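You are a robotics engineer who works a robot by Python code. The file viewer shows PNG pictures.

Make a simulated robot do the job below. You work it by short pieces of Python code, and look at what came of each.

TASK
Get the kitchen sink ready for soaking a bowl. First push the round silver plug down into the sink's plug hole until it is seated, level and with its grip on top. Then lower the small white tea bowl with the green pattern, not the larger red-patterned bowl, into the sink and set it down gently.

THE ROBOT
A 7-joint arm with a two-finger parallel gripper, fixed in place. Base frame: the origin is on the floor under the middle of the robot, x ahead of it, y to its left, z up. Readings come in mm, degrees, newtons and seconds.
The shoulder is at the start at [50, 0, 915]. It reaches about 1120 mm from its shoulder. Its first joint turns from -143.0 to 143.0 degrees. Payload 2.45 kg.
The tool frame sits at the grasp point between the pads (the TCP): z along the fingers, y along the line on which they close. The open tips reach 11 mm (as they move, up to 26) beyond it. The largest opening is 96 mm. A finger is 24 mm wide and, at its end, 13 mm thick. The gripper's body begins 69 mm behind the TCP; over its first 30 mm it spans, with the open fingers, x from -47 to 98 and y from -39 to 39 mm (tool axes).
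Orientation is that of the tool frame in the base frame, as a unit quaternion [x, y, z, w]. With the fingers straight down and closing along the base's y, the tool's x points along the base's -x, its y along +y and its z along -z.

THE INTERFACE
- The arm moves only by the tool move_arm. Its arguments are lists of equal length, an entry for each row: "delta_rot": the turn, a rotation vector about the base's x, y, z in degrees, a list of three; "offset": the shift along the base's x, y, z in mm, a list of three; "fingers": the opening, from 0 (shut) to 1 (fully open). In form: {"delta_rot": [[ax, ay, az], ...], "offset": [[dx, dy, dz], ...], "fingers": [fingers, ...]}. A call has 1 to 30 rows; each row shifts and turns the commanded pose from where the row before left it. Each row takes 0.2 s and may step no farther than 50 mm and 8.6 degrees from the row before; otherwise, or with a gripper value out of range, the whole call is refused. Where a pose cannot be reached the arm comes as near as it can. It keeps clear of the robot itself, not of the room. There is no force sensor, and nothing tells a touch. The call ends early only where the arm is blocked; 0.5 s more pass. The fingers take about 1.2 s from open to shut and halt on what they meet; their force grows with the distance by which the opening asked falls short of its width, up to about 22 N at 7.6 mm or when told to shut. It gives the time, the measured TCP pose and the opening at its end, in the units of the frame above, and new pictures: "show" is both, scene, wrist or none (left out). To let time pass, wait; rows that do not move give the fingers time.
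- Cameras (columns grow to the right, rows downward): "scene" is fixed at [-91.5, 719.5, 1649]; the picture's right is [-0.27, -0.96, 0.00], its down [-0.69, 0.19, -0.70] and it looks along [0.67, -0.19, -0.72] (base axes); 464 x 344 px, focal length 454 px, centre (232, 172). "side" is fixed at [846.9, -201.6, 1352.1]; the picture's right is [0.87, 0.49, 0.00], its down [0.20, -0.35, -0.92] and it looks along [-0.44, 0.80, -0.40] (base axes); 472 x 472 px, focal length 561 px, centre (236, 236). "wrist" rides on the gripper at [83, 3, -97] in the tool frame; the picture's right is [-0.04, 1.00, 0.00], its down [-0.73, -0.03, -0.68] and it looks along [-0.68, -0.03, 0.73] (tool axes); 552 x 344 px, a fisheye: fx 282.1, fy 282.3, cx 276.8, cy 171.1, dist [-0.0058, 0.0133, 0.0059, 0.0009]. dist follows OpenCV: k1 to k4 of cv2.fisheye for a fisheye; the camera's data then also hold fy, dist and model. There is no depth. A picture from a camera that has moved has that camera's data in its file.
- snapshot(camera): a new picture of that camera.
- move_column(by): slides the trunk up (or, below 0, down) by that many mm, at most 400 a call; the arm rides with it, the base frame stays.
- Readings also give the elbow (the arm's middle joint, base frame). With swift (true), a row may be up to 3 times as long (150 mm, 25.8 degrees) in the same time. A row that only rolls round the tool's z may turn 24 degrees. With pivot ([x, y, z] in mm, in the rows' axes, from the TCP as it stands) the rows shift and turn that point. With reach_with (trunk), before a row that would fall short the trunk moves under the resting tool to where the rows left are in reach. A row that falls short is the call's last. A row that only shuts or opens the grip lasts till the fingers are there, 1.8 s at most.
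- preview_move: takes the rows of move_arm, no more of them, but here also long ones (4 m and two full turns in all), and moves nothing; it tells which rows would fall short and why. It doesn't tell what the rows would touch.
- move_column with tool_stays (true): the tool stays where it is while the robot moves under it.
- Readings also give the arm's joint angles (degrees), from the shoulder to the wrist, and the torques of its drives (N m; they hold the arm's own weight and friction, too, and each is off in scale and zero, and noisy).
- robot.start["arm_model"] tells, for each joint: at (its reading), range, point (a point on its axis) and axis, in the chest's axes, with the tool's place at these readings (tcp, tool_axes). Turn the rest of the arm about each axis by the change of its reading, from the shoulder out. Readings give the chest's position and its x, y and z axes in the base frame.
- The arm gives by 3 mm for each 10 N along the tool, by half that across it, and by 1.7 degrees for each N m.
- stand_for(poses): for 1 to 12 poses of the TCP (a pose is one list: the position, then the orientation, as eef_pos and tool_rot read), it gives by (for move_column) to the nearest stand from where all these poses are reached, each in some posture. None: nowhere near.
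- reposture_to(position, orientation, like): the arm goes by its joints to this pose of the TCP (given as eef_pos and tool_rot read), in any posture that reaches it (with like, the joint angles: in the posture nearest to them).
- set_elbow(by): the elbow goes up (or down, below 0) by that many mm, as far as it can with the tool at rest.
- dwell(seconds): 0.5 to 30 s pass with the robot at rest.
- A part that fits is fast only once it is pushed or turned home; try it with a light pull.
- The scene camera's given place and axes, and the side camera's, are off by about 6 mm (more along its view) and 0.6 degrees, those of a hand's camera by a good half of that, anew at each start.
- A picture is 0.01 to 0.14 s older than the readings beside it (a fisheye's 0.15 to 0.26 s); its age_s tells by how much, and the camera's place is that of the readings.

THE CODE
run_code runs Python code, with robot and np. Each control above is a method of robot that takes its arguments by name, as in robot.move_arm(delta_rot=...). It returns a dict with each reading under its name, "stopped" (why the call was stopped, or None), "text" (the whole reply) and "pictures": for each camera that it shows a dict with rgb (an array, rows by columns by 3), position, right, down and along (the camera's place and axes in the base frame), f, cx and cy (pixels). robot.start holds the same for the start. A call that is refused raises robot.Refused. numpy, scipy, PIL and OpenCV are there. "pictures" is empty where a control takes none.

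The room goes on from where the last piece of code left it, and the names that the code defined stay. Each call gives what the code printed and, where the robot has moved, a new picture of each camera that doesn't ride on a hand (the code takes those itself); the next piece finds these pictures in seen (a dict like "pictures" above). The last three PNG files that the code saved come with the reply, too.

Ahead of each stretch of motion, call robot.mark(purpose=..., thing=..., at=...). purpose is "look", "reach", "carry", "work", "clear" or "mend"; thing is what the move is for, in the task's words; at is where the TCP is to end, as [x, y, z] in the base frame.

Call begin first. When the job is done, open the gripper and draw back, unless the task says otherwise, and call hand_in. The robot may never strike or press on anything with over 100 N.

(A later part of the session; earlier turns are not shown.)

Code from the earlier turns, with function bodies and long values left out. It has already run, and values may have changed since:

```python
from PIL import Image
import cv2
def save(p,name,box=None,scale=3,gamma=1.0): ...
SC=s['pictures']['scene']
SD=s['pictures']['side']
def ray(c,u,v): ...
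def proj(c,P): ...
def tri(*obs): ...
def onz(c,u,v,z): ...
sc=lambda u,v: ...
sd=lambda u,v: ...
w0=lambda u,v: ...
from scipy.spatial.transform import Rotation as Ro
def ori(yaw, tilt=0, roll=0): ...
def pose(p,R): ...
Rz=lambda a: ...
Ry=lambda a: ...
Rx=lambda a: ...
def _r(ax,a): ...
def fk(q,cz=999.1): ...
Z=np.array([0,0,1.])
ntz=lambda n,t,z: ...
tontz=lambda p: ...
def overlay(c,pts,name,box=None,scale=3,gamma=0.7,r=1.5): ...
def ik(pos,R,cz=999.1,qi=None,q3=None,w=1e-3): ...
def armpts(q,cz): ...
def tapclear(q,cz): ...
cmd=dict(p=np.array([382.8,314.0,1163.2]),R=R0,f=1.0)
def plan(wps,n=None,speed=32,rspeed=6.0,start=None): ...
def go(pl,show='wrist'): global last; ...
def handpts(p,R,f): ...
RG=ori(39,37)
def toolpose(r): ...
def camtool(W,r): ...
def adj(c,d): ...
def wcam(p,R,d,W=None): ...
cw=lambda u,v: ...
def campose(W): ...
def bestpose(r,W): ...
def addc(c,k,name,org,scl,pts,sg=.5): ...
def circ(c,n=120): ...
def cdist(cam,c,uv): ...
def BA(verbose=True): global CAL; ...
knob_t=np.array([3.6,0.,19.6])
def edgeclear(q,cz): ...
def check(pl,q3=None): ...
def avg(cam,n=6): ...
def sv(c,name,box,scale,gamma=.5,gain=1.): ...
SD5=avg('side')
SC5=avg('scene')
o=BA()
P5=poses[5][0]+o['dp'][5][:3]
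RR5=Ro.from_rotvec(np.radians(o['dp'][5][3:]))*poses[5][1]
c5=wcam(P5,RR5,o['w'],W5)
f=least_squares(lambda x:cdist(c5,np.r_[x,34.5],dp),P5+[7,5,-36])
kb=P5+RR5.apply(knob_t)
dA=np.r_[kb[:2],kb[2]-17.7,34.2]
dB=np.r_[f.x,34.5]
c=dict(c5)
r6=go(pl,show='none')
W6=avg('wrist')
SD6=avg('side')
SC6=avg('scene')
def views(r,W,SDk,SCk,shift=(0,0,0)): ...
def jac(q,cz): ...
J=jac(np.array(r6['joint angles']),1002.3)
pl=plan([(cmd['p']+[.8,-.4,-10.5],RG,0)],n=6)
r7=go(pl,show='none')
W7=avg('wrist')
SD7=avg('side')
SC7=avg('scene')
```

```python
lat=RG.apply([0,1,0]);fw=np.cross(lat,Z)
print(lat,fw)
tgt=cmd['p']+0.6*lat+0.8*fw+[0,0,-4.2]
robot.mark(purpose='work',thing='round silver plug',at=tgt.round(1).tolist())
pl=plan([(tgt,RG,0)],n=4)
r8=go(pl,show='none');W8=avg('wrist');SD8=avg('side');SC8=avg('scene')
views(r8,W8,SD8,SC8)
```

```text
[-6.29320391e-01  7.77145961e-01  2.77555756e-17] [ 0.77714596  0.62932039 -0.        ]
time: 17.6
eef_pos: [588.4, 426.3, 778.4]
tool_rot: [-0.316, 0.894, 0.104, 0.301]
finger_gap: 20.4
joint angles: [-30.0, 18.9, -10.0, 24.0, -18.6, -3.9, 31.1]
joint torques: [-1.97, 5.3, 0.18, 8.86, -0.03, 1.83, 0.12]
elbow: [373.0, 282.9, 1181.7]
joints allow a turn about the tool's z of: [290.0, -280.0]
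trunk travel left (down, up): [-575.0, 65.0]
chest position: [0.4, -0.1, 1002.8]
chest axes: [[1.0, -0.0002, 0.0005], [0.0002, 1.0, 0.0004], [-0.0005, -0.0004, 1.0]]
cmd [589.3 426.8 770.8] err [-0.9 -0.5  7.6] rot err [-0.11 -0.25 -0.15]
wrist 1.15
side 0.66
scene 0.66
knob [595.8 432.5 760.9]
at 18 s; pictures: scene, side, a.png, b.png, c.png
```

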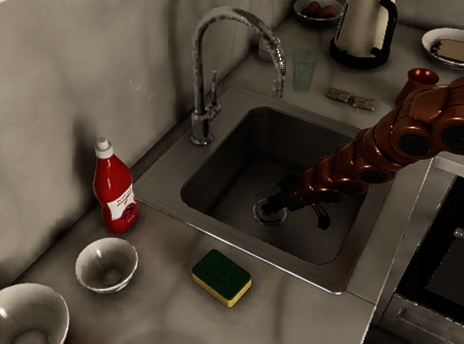

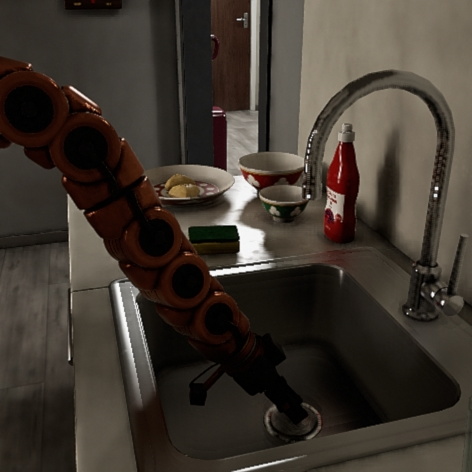

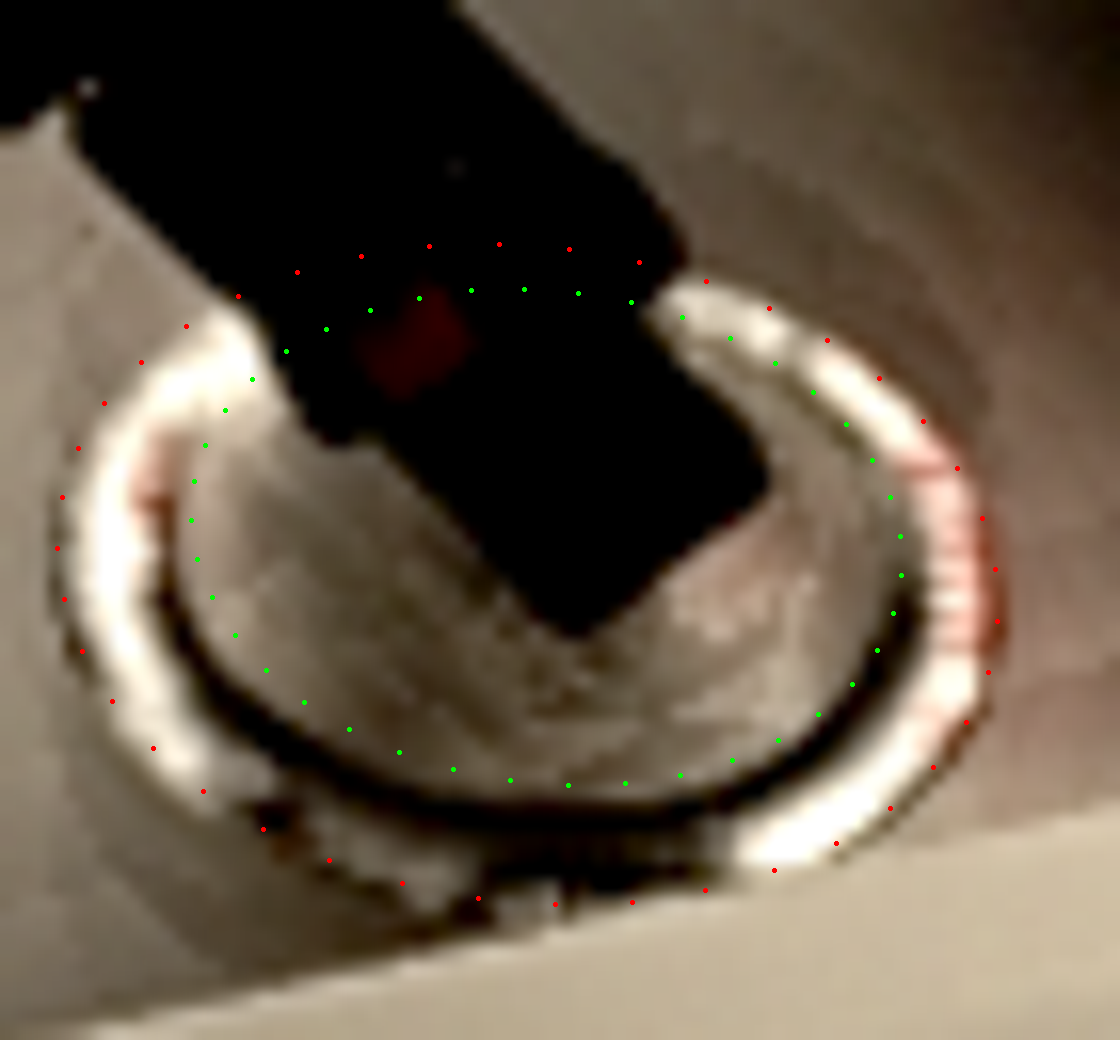

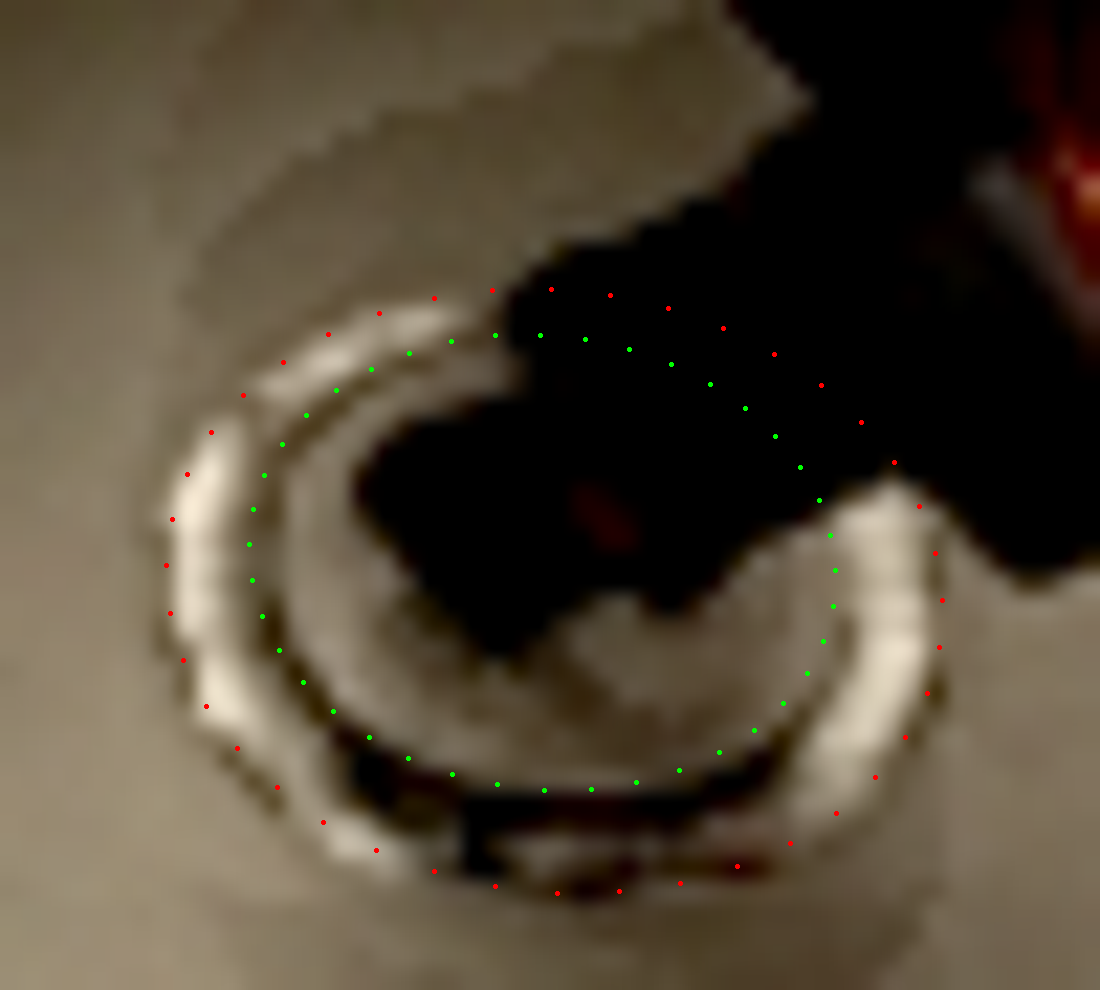

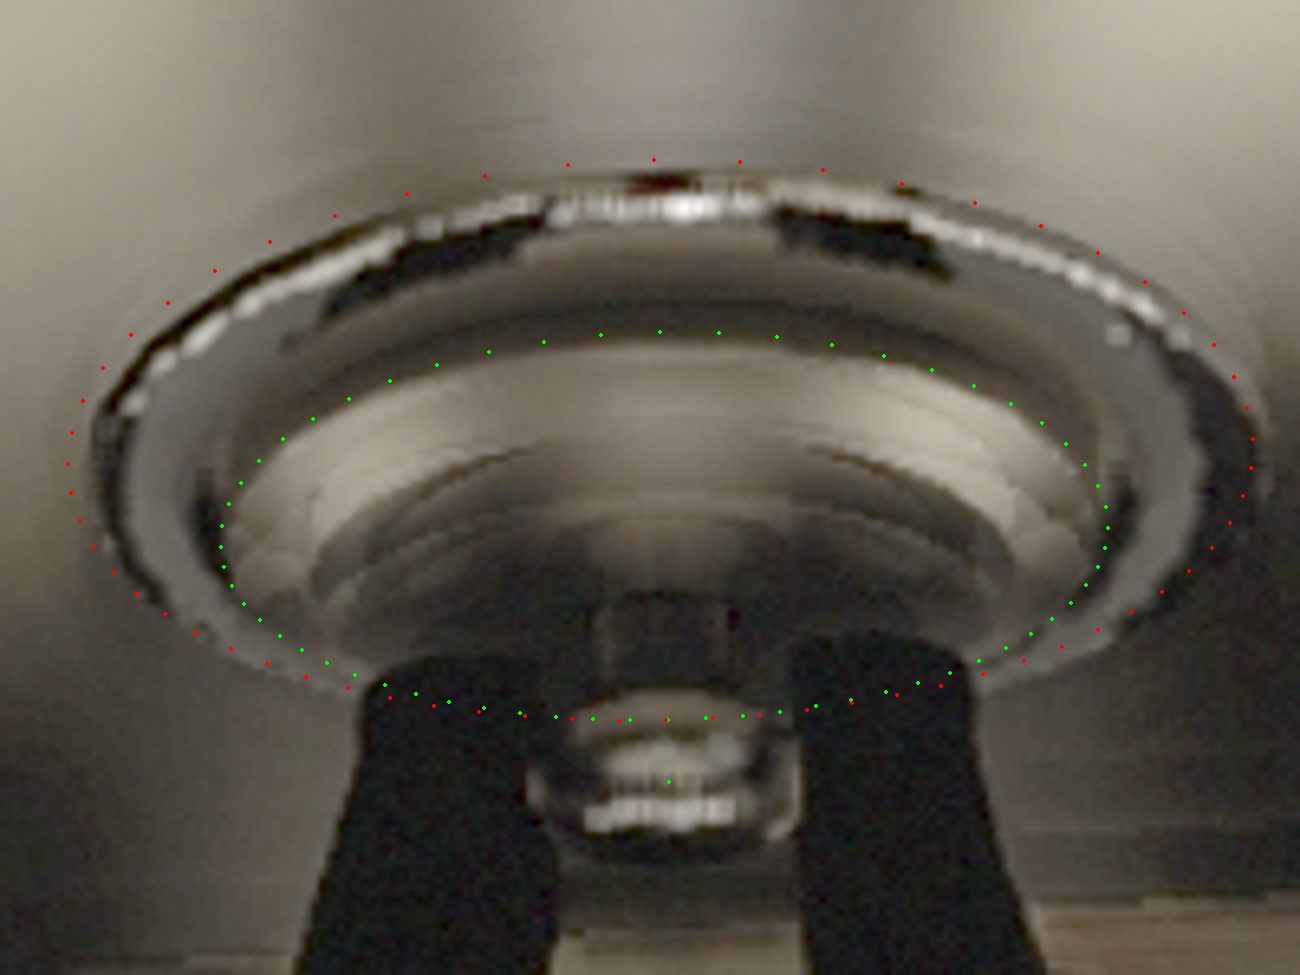

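```python
tgt=np.array([588.6,426.2,780.2])
robot.mark(purpose='work',thing='round silver plug',at=tgt.tolist())
pl=plan([(tgt,RG,0)],n=4)
r9=go(pl,show='none');W9=avg('wrist')
def shift(Wa,Wb,box):
    a=np.asarray(Wa['rgb'],np.float32).mean(2)[box[1]:box[3],box[0]:box[2]];b=np.asarray(Wb['rgb'],np.float32).mean(2)[box[1]:box[3],box[0]:box[2]]
    M=np.eye(2,3,dtype=np.float32);cc,M=cv2.findTransformECC(a,b,M,cv2.MOTION_TRANSLATION,(3,100,1e-5),None,3);return M[:,2].round(2),round(cc,3)
for nm,box in dict(ringfront=(220,28,320,50),left=(172,60,198,105),right=(338,55,365,105),knob=(245,112,290,146),plug=(215,58,320,95)).items():print(nm,shift(W7,W8,box),shift(W8,W9,box))
sv(W9,'a.png',(165,10,365,160),6.5,.45,2)
```

```text
time: 18.8
eef_pos: [588.2, 426.6, 781.3]
tool_rot: [-0.316, 0.895, 0.105, 0.298]
finger_gap: 20.4
joint angles: [-30.7, 18.8, -9.2, 24.1, -19.5, -3.7, 31.0]
joint torques: [-0.22, -19.25, 1.5, -3.84, 0.24, -1.01, 0.01]
elbow: [373.0, 278.4, 1186.1]
joints allow a turn about the tool's z of: [290.0, -280.0]
trunk travel left (down, up): [-575.0, 65.0]
chest position: [-0.6, -0.6, 1002.5]
chest axes: [[1.0, 0.0002, 0.0], [-0.0002, 1.0, -0.0002], [0.0, 0.0002, 1.0]]
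cmd [588.6 426.2 780.2] err [-0.4  0.4  1.1] rot err [-0.13  0.12 -0.11]
wrist 1.73
ringfront (array([0.17, 0.25], dtype=float32), 0.967) (array([-2.02, -3.58], dtype=float32), 0.903)
left (array([-0.3 , -0.08], dtype=float32), 0.943) (array([-2.53, -2.24], dtype=float32), 0.836)
right (array([-0.01,  0.39], dtype=float32), 0.98) (array([-2.17, -2.72], dtype=float32), 0.938)
knob (array([-0.02, -0.06], dtype=float32), 0.991) (array([0.05, 0.05], dtype=float32), 0.977)
plug (array([-0.01,  0.21], dtype=float32), 0.999) (array([ 0.03, -0.19], dtype=float32), 0.994)
at 19 s; pictures: scene, side, a.png
```

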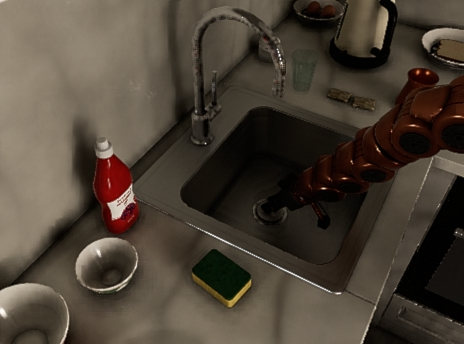

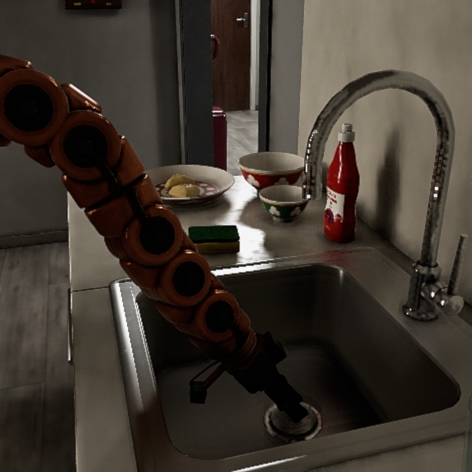

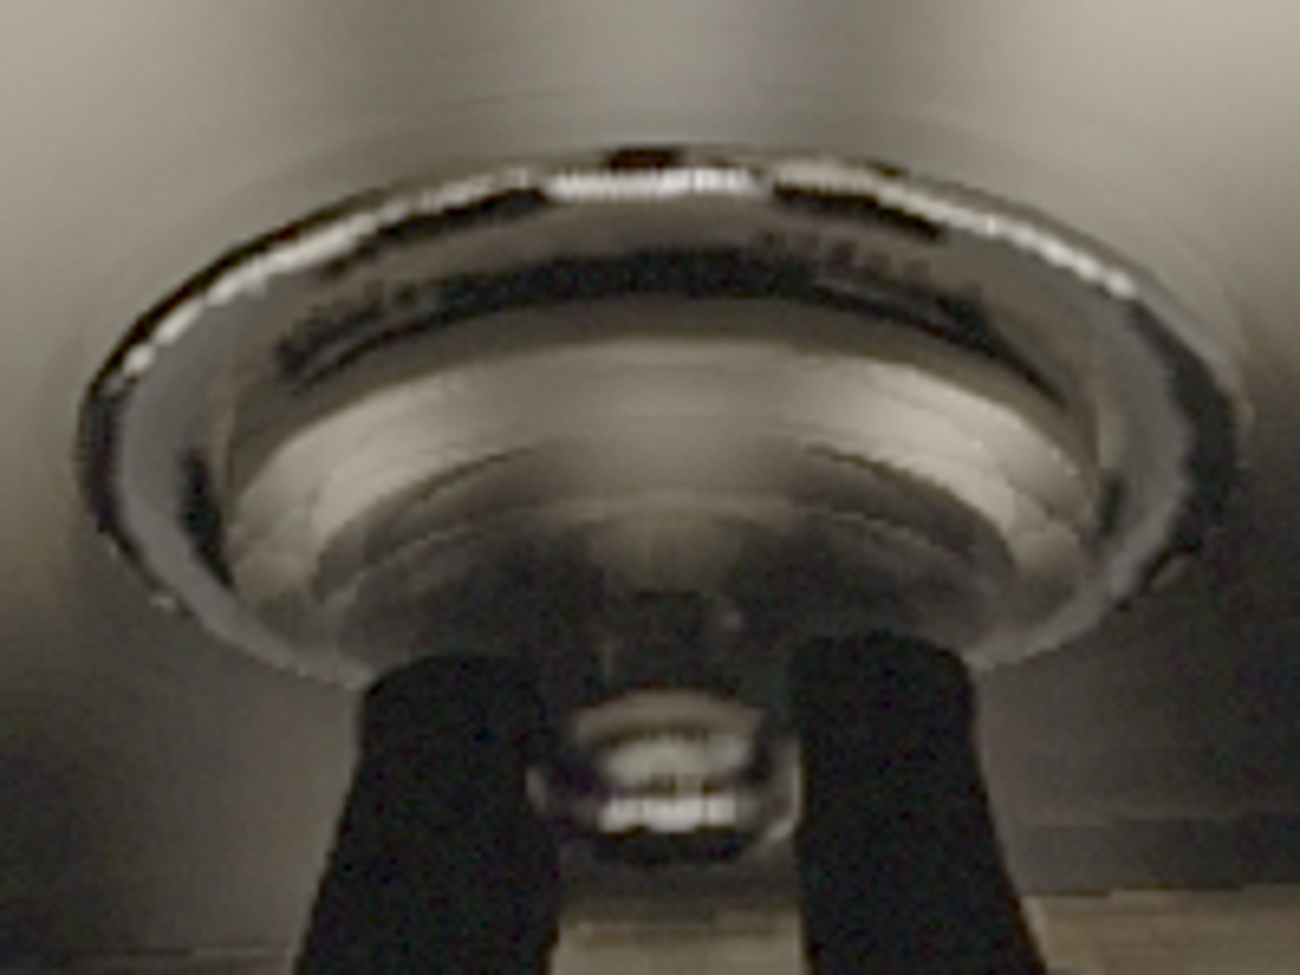

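```python
tgt=np.array([589.2,426.8,769.0])
robot.mark(purpose='work',thing='round silver plug',at=tgt.tolist())
pl=plan([(np.array([588.6,426.3,777.]),RG,0),(tgt,RG,0)],n=7)
r10=go(pl,show='none');W10=avg('wrist')
BOX=dict(ringfront=(220,28,320,50),left=(172,60,198,105),right=(338,55,365,105),knob=(245,112,290,146),plug=(215,58,320,95))
for nm,box in BOX.items():print(nm,shift(W8,W10,box))
sv(W10,'a.png',(165,10,365,160),6.5,.45,2)
```

```text
time: 20.9
eef_pos: [588.9, 427.1, 775.7]
tool_rot: [-0.316, 0.893, 0.105, 0.302]
finger_gap: 20.4
joint angles: [-21.6, 19.6, -19.2, 23.0, -22.9, -4.4, 46.8]
joint torques: [-1.86, 12.19, -2.19, 20.1, -0.19, 4.4, 0.13]
elbow: [361.9, 285.4, 1172.7]
joints allow a turn about the tool's z of: [280.0, -280.0]
trunk travel left (down, up): [-597.0, 43.0]
chest position: [1.0, -0.8, 1021.9]
chest axes: [[1.0, -0.0001, 0.0003], [0.0001, 1.0, 0.0002], [-0.0003, -0.0002, 1.0]]
cmd [589.2 426.8 769. ] err [-0.3  0.3  6.7] rot err [ 0.04 -0.36 -0.09]
wrist 2.1
ringfront (array([-0.95, -7.05], dtype=float32), 0.466)
left (array([-2.19, -1.7 ], dtype=float32), 0.553)
right (array([0.42, 5.5 ], dtype=float32), 0.929)
knob (array([0.31, 7.26], dtype=float32), 0.918)
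plug (array([0.35, 7.28], dtype=float32), 0.99)
at 21 s; pictures: scene, side, a.png
```

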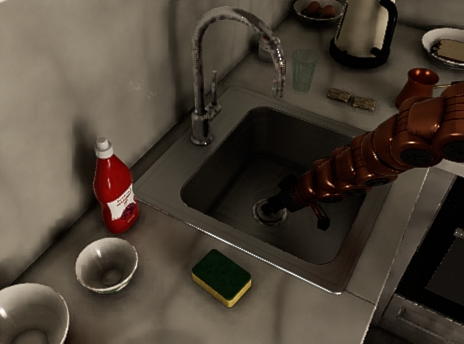

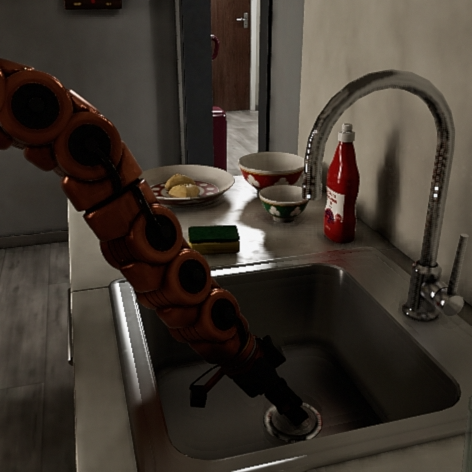

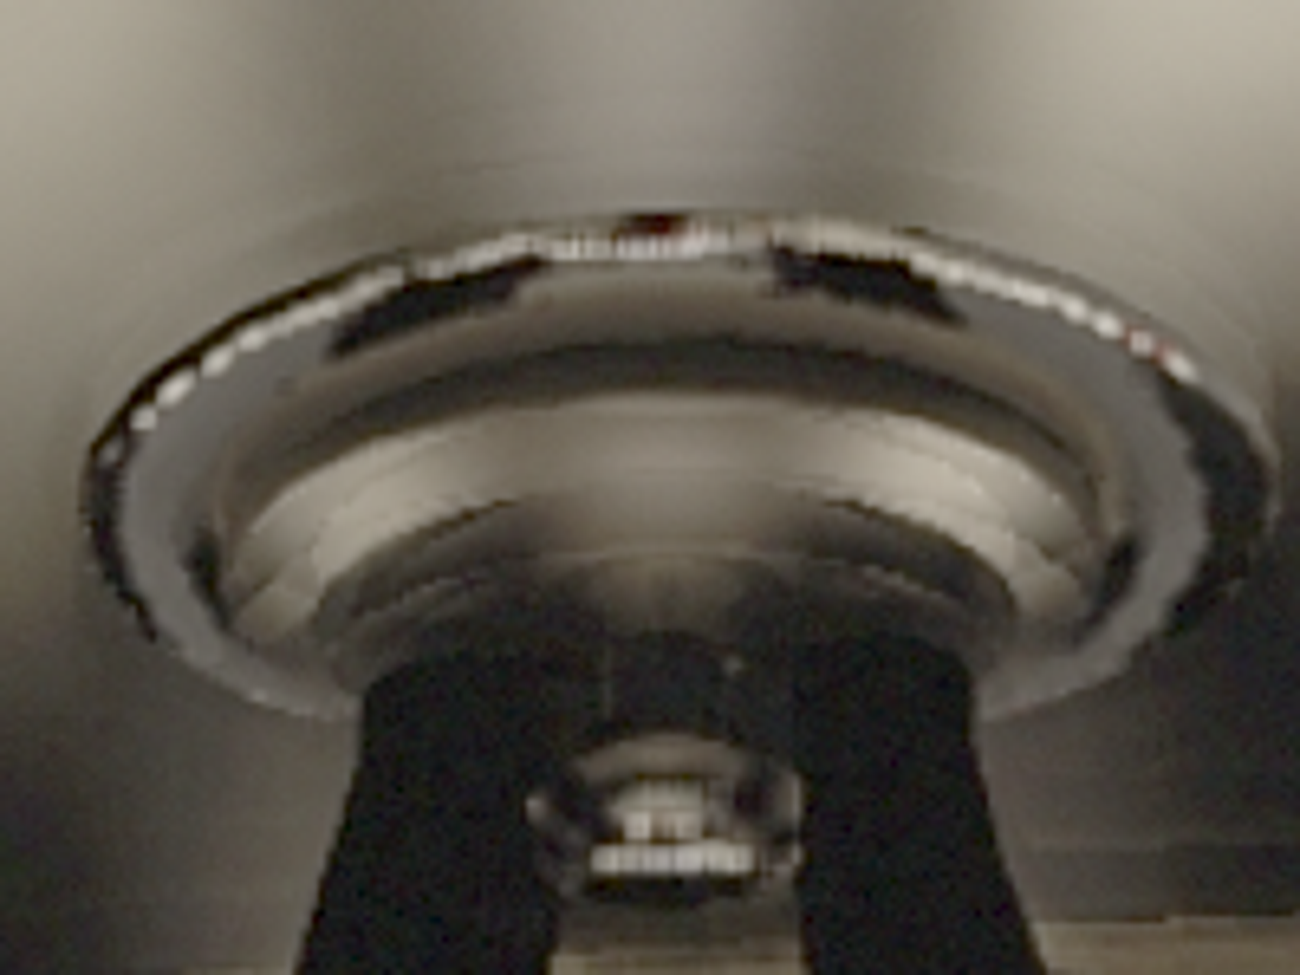

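```python
tgt=np.array([588.9,426.8,775.9])
robot.mark(purpose='work',thing='round silver plug',at=tgt.tolist())
pl=plan([(tgt,RG,0)],n=4)
r11=go(pl,show='none');W11=avg('wrist')
BOX=dict(ringfront=(220,35,320,57),left=(172,66,198,111),right=(338,61,365,111),knob=(245,119,290,153),plug=(215,65,320,102))
for nm,box in BOX.items():print(nm,shift(W10,W11,box))
sv(W11,'a.png',(165,10,365,160),6.5,.45,2)
```

```text
time: 22.1
eef_pos: [589.1, 427.0, 776.3]
tool_rot: [-0.316, 0.894, 0.104, 0.298]
finger_gap: 20.4
joint angles: [-22.8, 19.6, -18.0, 23.1, -24.3, -4.2, 46.8]
joint torques: [0.25, -17.64, 3.39, -3.03, 0.32, -0.68, 0.0]
elbow: [362.9, 287.1, 1179.7]
joints allow a turn about the tool's z of: [280.0, -280.0]
trunk travel left (down, up): [-597.0, 43.0]
chest position: [1.3, -0.4, 1021.8]
chest axes: [[1.0, 0.0002, 0.0], [-0.0002, 1.0, -0.0003], [0.0, 0.0003, 1.0]]
cmd [588.9 426.8 775.9] err [0.2 0.2 0.4] rot err [-0.22  0.05 -0.11]
wrist 1.07
ringfront (array([0.  , 0.59], dtype=float32), 0.906)
left (array([-0.79,  1.04], dtype=float32), 0.896)
right (array([-1.08,  1.06], dtype=float32), 0.974)
knob (array([0.21, 0.06], dtype=float32), 0.99)
plug (array([ 0.02, -0.07], dtype=float32), 0.999)
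at 22 s; pictures: scene, side, a.png
```

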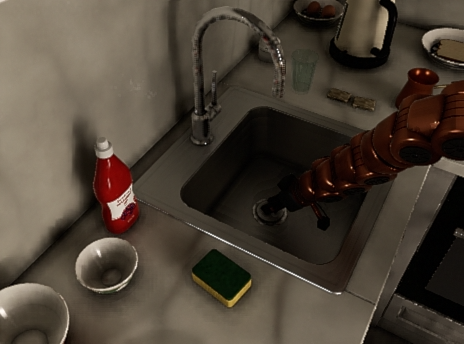

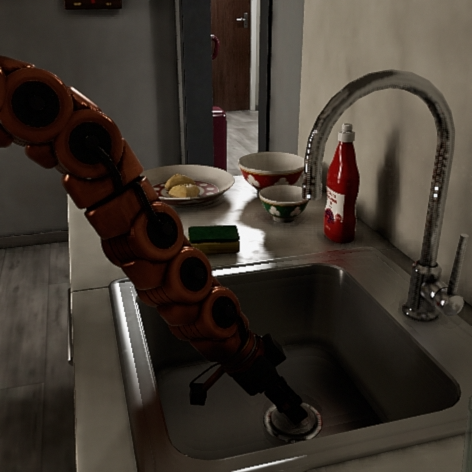

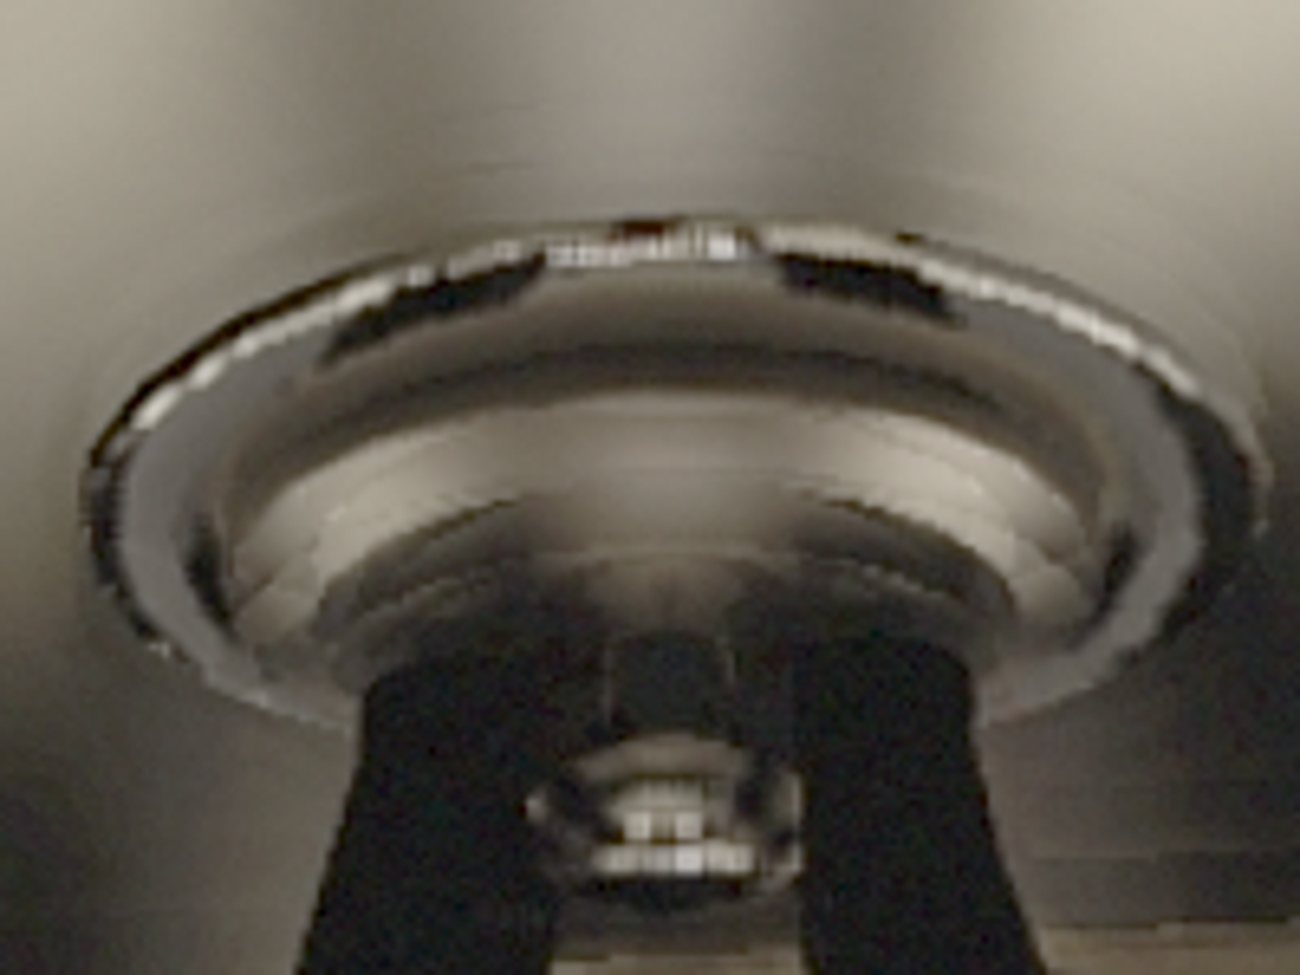

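```python
SD11=avg('side',10);SC11=avg('scene',10);W11=avg('wrist',10)
def tile(ims,box,scale,name,gamma=.5,gain=2,cols=2):
    T_=[]
    for c in ims:
        a=(255*np.clip(gain*np.asarray(c['rgb'],float)/255.,0,1)**gamma).astype(np.uint8);im=Image.fromarray(a).crop(box);T_.append(im.resize((int(im.width*scale),int(im.height*scale)),Image.BICUBIC))
    w,h=T_[0].size;rows=(len(T_)+cols-1)//cols;out=Image.new('RGB',(w*cols,h*rows))
    for i,im in enumerate(T_):out.paste(im,((i%cols)*w,(i//cols)*h))
    out.save(name)
tile([SD,SD6,SD8,SD11],(260,395,328,447),10,'a.png')
tile([SC,SC6,SC8,SC11],(248,193,292,229),15,'b.png')
tile([W6,W8,W9,W10,W11],(165,10,365,125),3.6,'c.png',gamma=.45)
print(shift(SD8,SD11,(272,427,314,440)),shift(SD7,SD8,(272,427,314,440)),shift(SD8,SD11,(269,412,279,430)))
```

```text
side 0.7
scene 0.7
wrist 1.76
(array([ 0.01, -0.33], dtype=float32), 0.962) (array([ 0.1 , -0.07], dtype=float32), 0.988) (array([ 0.27, -0.37], dtype=float32), 0.929)
at 22 s; pictures: a.png, b.png, c.png
```

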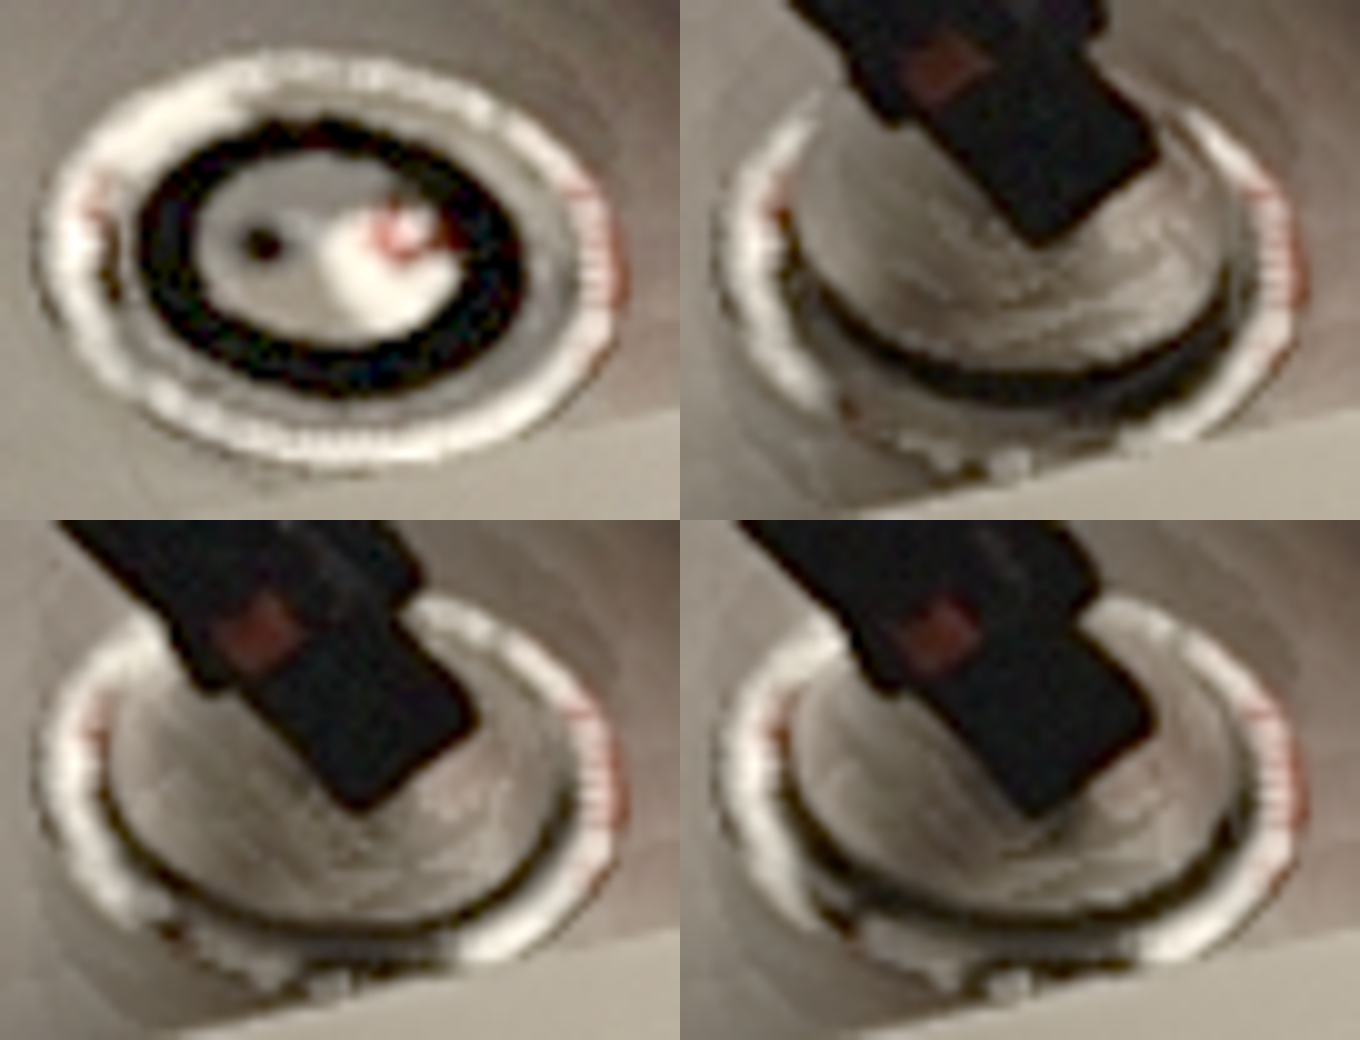

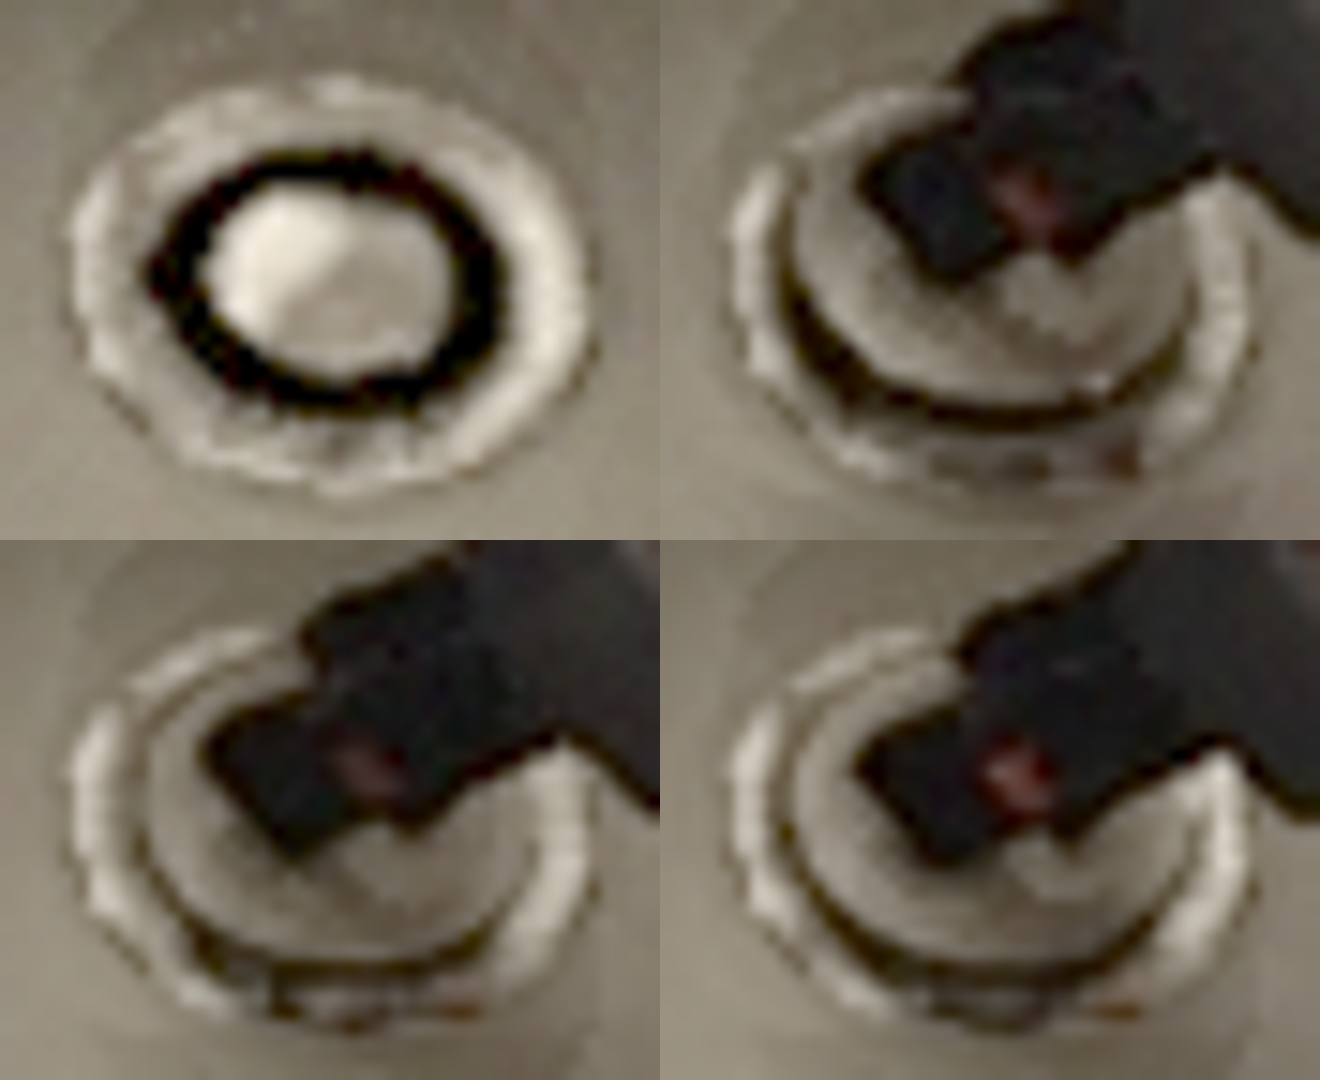

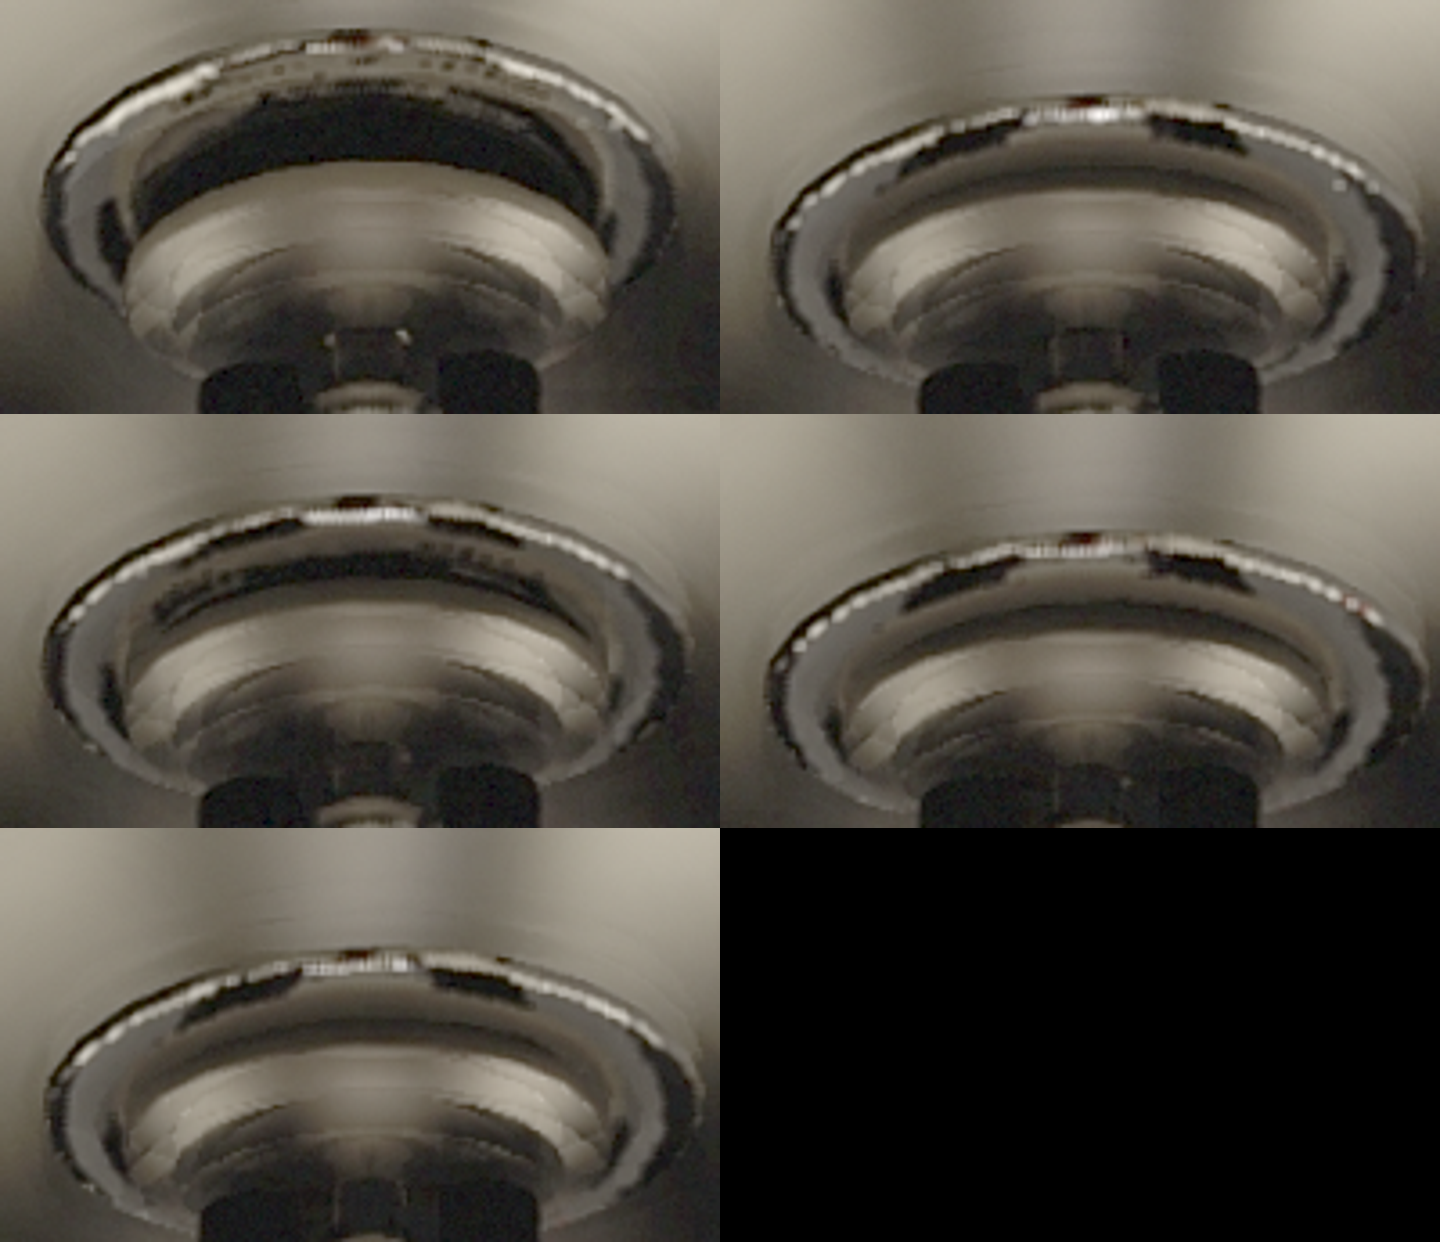

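```python
tgt=cmd['p']+[0,0,1.1]
pl=plan([(tgt,RG,0)],n=2)
r12=go(pl,show='none');W12=avg('wrist',10);SD12=avg('side',10)
for nm,box in BOX.items():print(nm,shift(W11,W12,box))
print(shift(SD11,SD12,(272,427,314,440)))
tile([W10,W11,W12],(165,10,365,125),3.6,'c.png',gamma=.45)
```

```text
time: 22.7
eef_pos: [587.9, 425.2, 778.0]
tool_rot: [-0.315, 0.895, 0.105, 0.298]
finger_gap: 20.4
joint angles: [-22.8, 19.5, -18.0, 23.1, -24.3, -4.2, 46.8]
joint torques: [-0.4, -17.64, 3.13, -3.74, 0.28, -1.01, 0.01]
elbow: [363.3, 285.8, 1178.1]
joints allow a turn about the tool's z of: [280.0, -280.0]
trunk travel left (down, up): [-597.0, 43.0]
chest position: [1.3, -0.5, 1021.9]
chest axes: [[1.0, 0.0, 0.0], [0.0, 1.0, -0.0002], [0.0, 0.0002, 1.0]]
cmd [588.9 426.8 777. ] err [-1.  -1.6  1. ] rot err [-0.09  0.14 -0.22]
wrist 1.08
side 0.7
ringfront (array([-1.22, -4.3 ], dtype=float32), 0.869)
left (array([-0.33,  2.39], dtype=float32), 0.522)
right (array([-1.18, -3.29], dtype=float32), 0.955)
knob (array([-0.1 ,  0.02], dtype=float32), 0.996)
plug (array([ 0.03, -0.13], dtype=float32), 0.995)
(array([0.3 , 0.04], dtype=float32), 0.982)
at 23 s; pictures: scene, side, c.png
```

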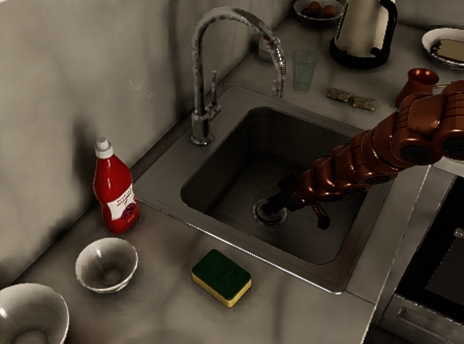

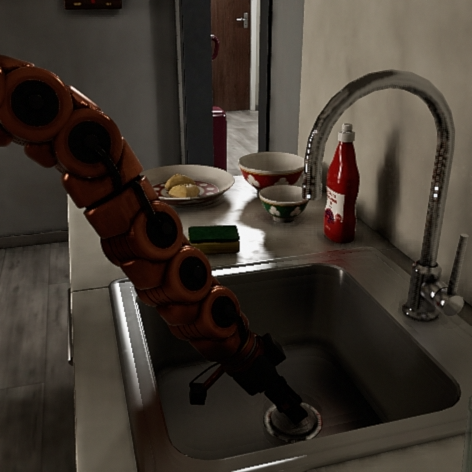

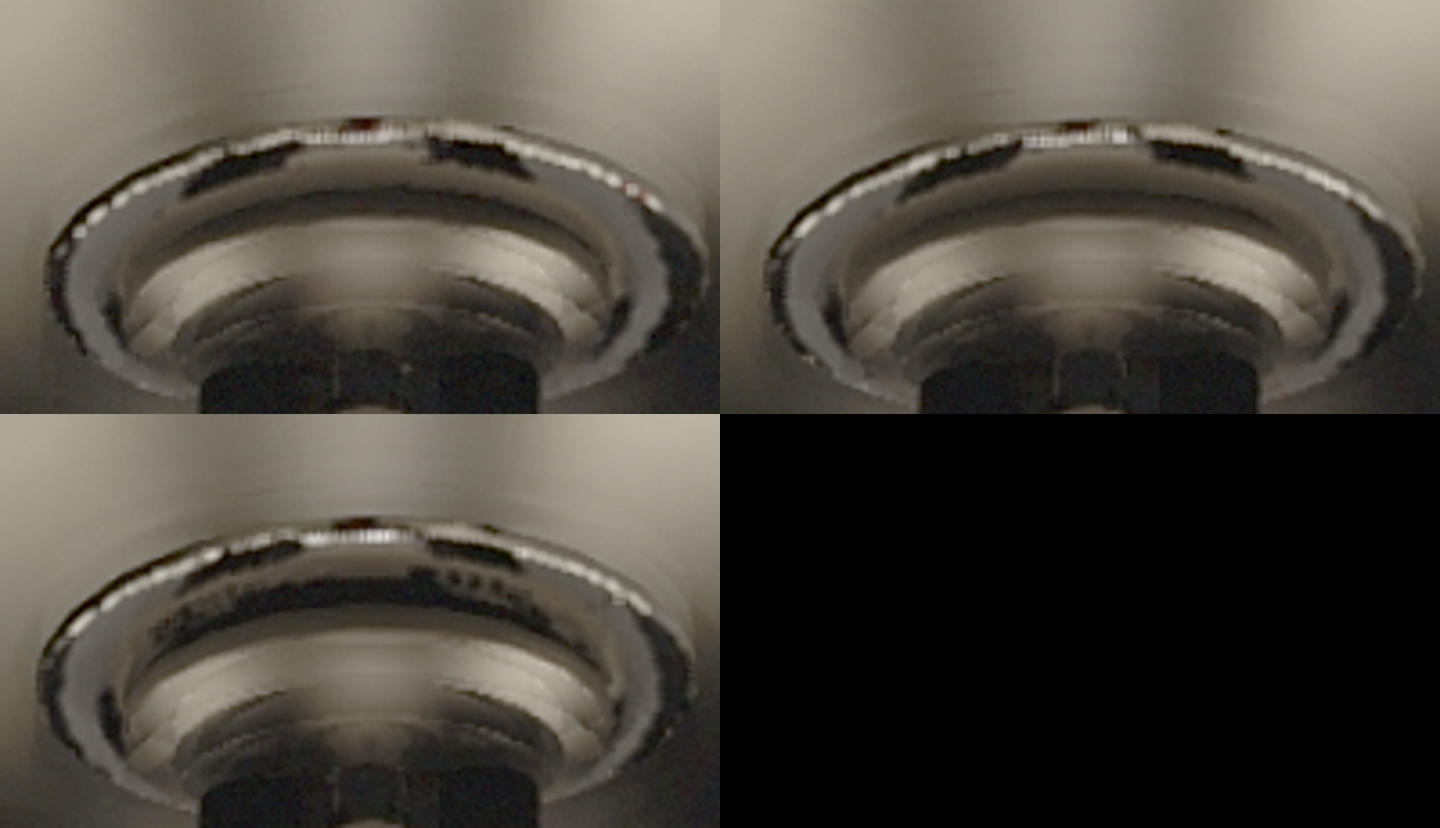

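```python
SC12=avg('scene',10)
def sh(a,b,box):
    try:return shift(a,b,box)[0]
    except Exception as e:return None
for nm,(a,b,c,d) in dict(a67=(SD6,SD7,SC6,SC7),a78=(SD7,SD8,SC7,SC8),a8_11=(SD8,SD11,SC8,SC11),a11_12=(SD11,SD12,SC11,SC12)).items():
    print(nm,'side hand',sh(a,b,(255,365,305,400)),'cam',sh(a,b,(185,370,215,412)),'scene hand',sh(c,d,(272,178,305,200)),'cam',sh(c,d,(312,205,337,232)))
p12,_=bestpose(r12,W12)
for C,d in((SD,CAL['sd']),(SC,CAL['sc'])):
    c=adj(C,d);u0=proj(c,p12)[0];print([(proj(c,p12+v)[0]-u0).round(2) for v in(fw,lat,Z)])
for nm,box in dict(far1=(20,100,150,250),far2=(400,60,540,220),mid=(100,150,200,260)).items():print(nm,sh(W7,W8,box),sh(W8,W9,box),sh(W9,W10,box),sh(W10,W11,box),sh(W11,W12,box))
sv(W12,'a.png',(0,0,552,344),2.5,.5,1.5)
tile([SD8,SD11,SD12],(260,395,328,447),10,'b.png')
```

```text
scene 0.7
a67 side hand [-0.07  4.79] cam [0.39 4.29] scene hand [-0.32  2.34] cam [-0.35  1.85]
a78 side hand [-0.03  0.04] cam [-0.02  0.29] scene hand [-0.06  0.08] cam [-0.04  0.1 ]
a8_11 side hand [-0.07  0.25] cam [ 0.17 -0.1 ] scene hand [-0.71  1.1 ] cam [-0.51  0.6 ]
a11_12 side hand [-0.1  -0.31] cam [-0.23 -0.29] scene hand [ 0.33 -0.8 ] cam [ 0.36 -0.52]
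[array([ 0.64, -0.08]), array([-0.17, -0.44]), array([ 0.03, -0.52])]
[array([-0.34, -0.18]), array([-0.21,  0.25]), array([ 0.03, -0.26])]
far1 [-0.19 -0.25] [-0.63 -1.87] [0.11 5.67] [0.31 0.72] [-0.84 -2.08]
far2 [0.1  0.07] [-2.09 -1.91] [3.17 5.28] [-1.1   0.32] [-0.76 -2.09]
mid [-0.04 -0.14] [-0.69 -0.27] [0.43 2.06] [-0.08  1.12] [-0.48 -0.76]
at 23 s; pictures: a.png, b.png
```

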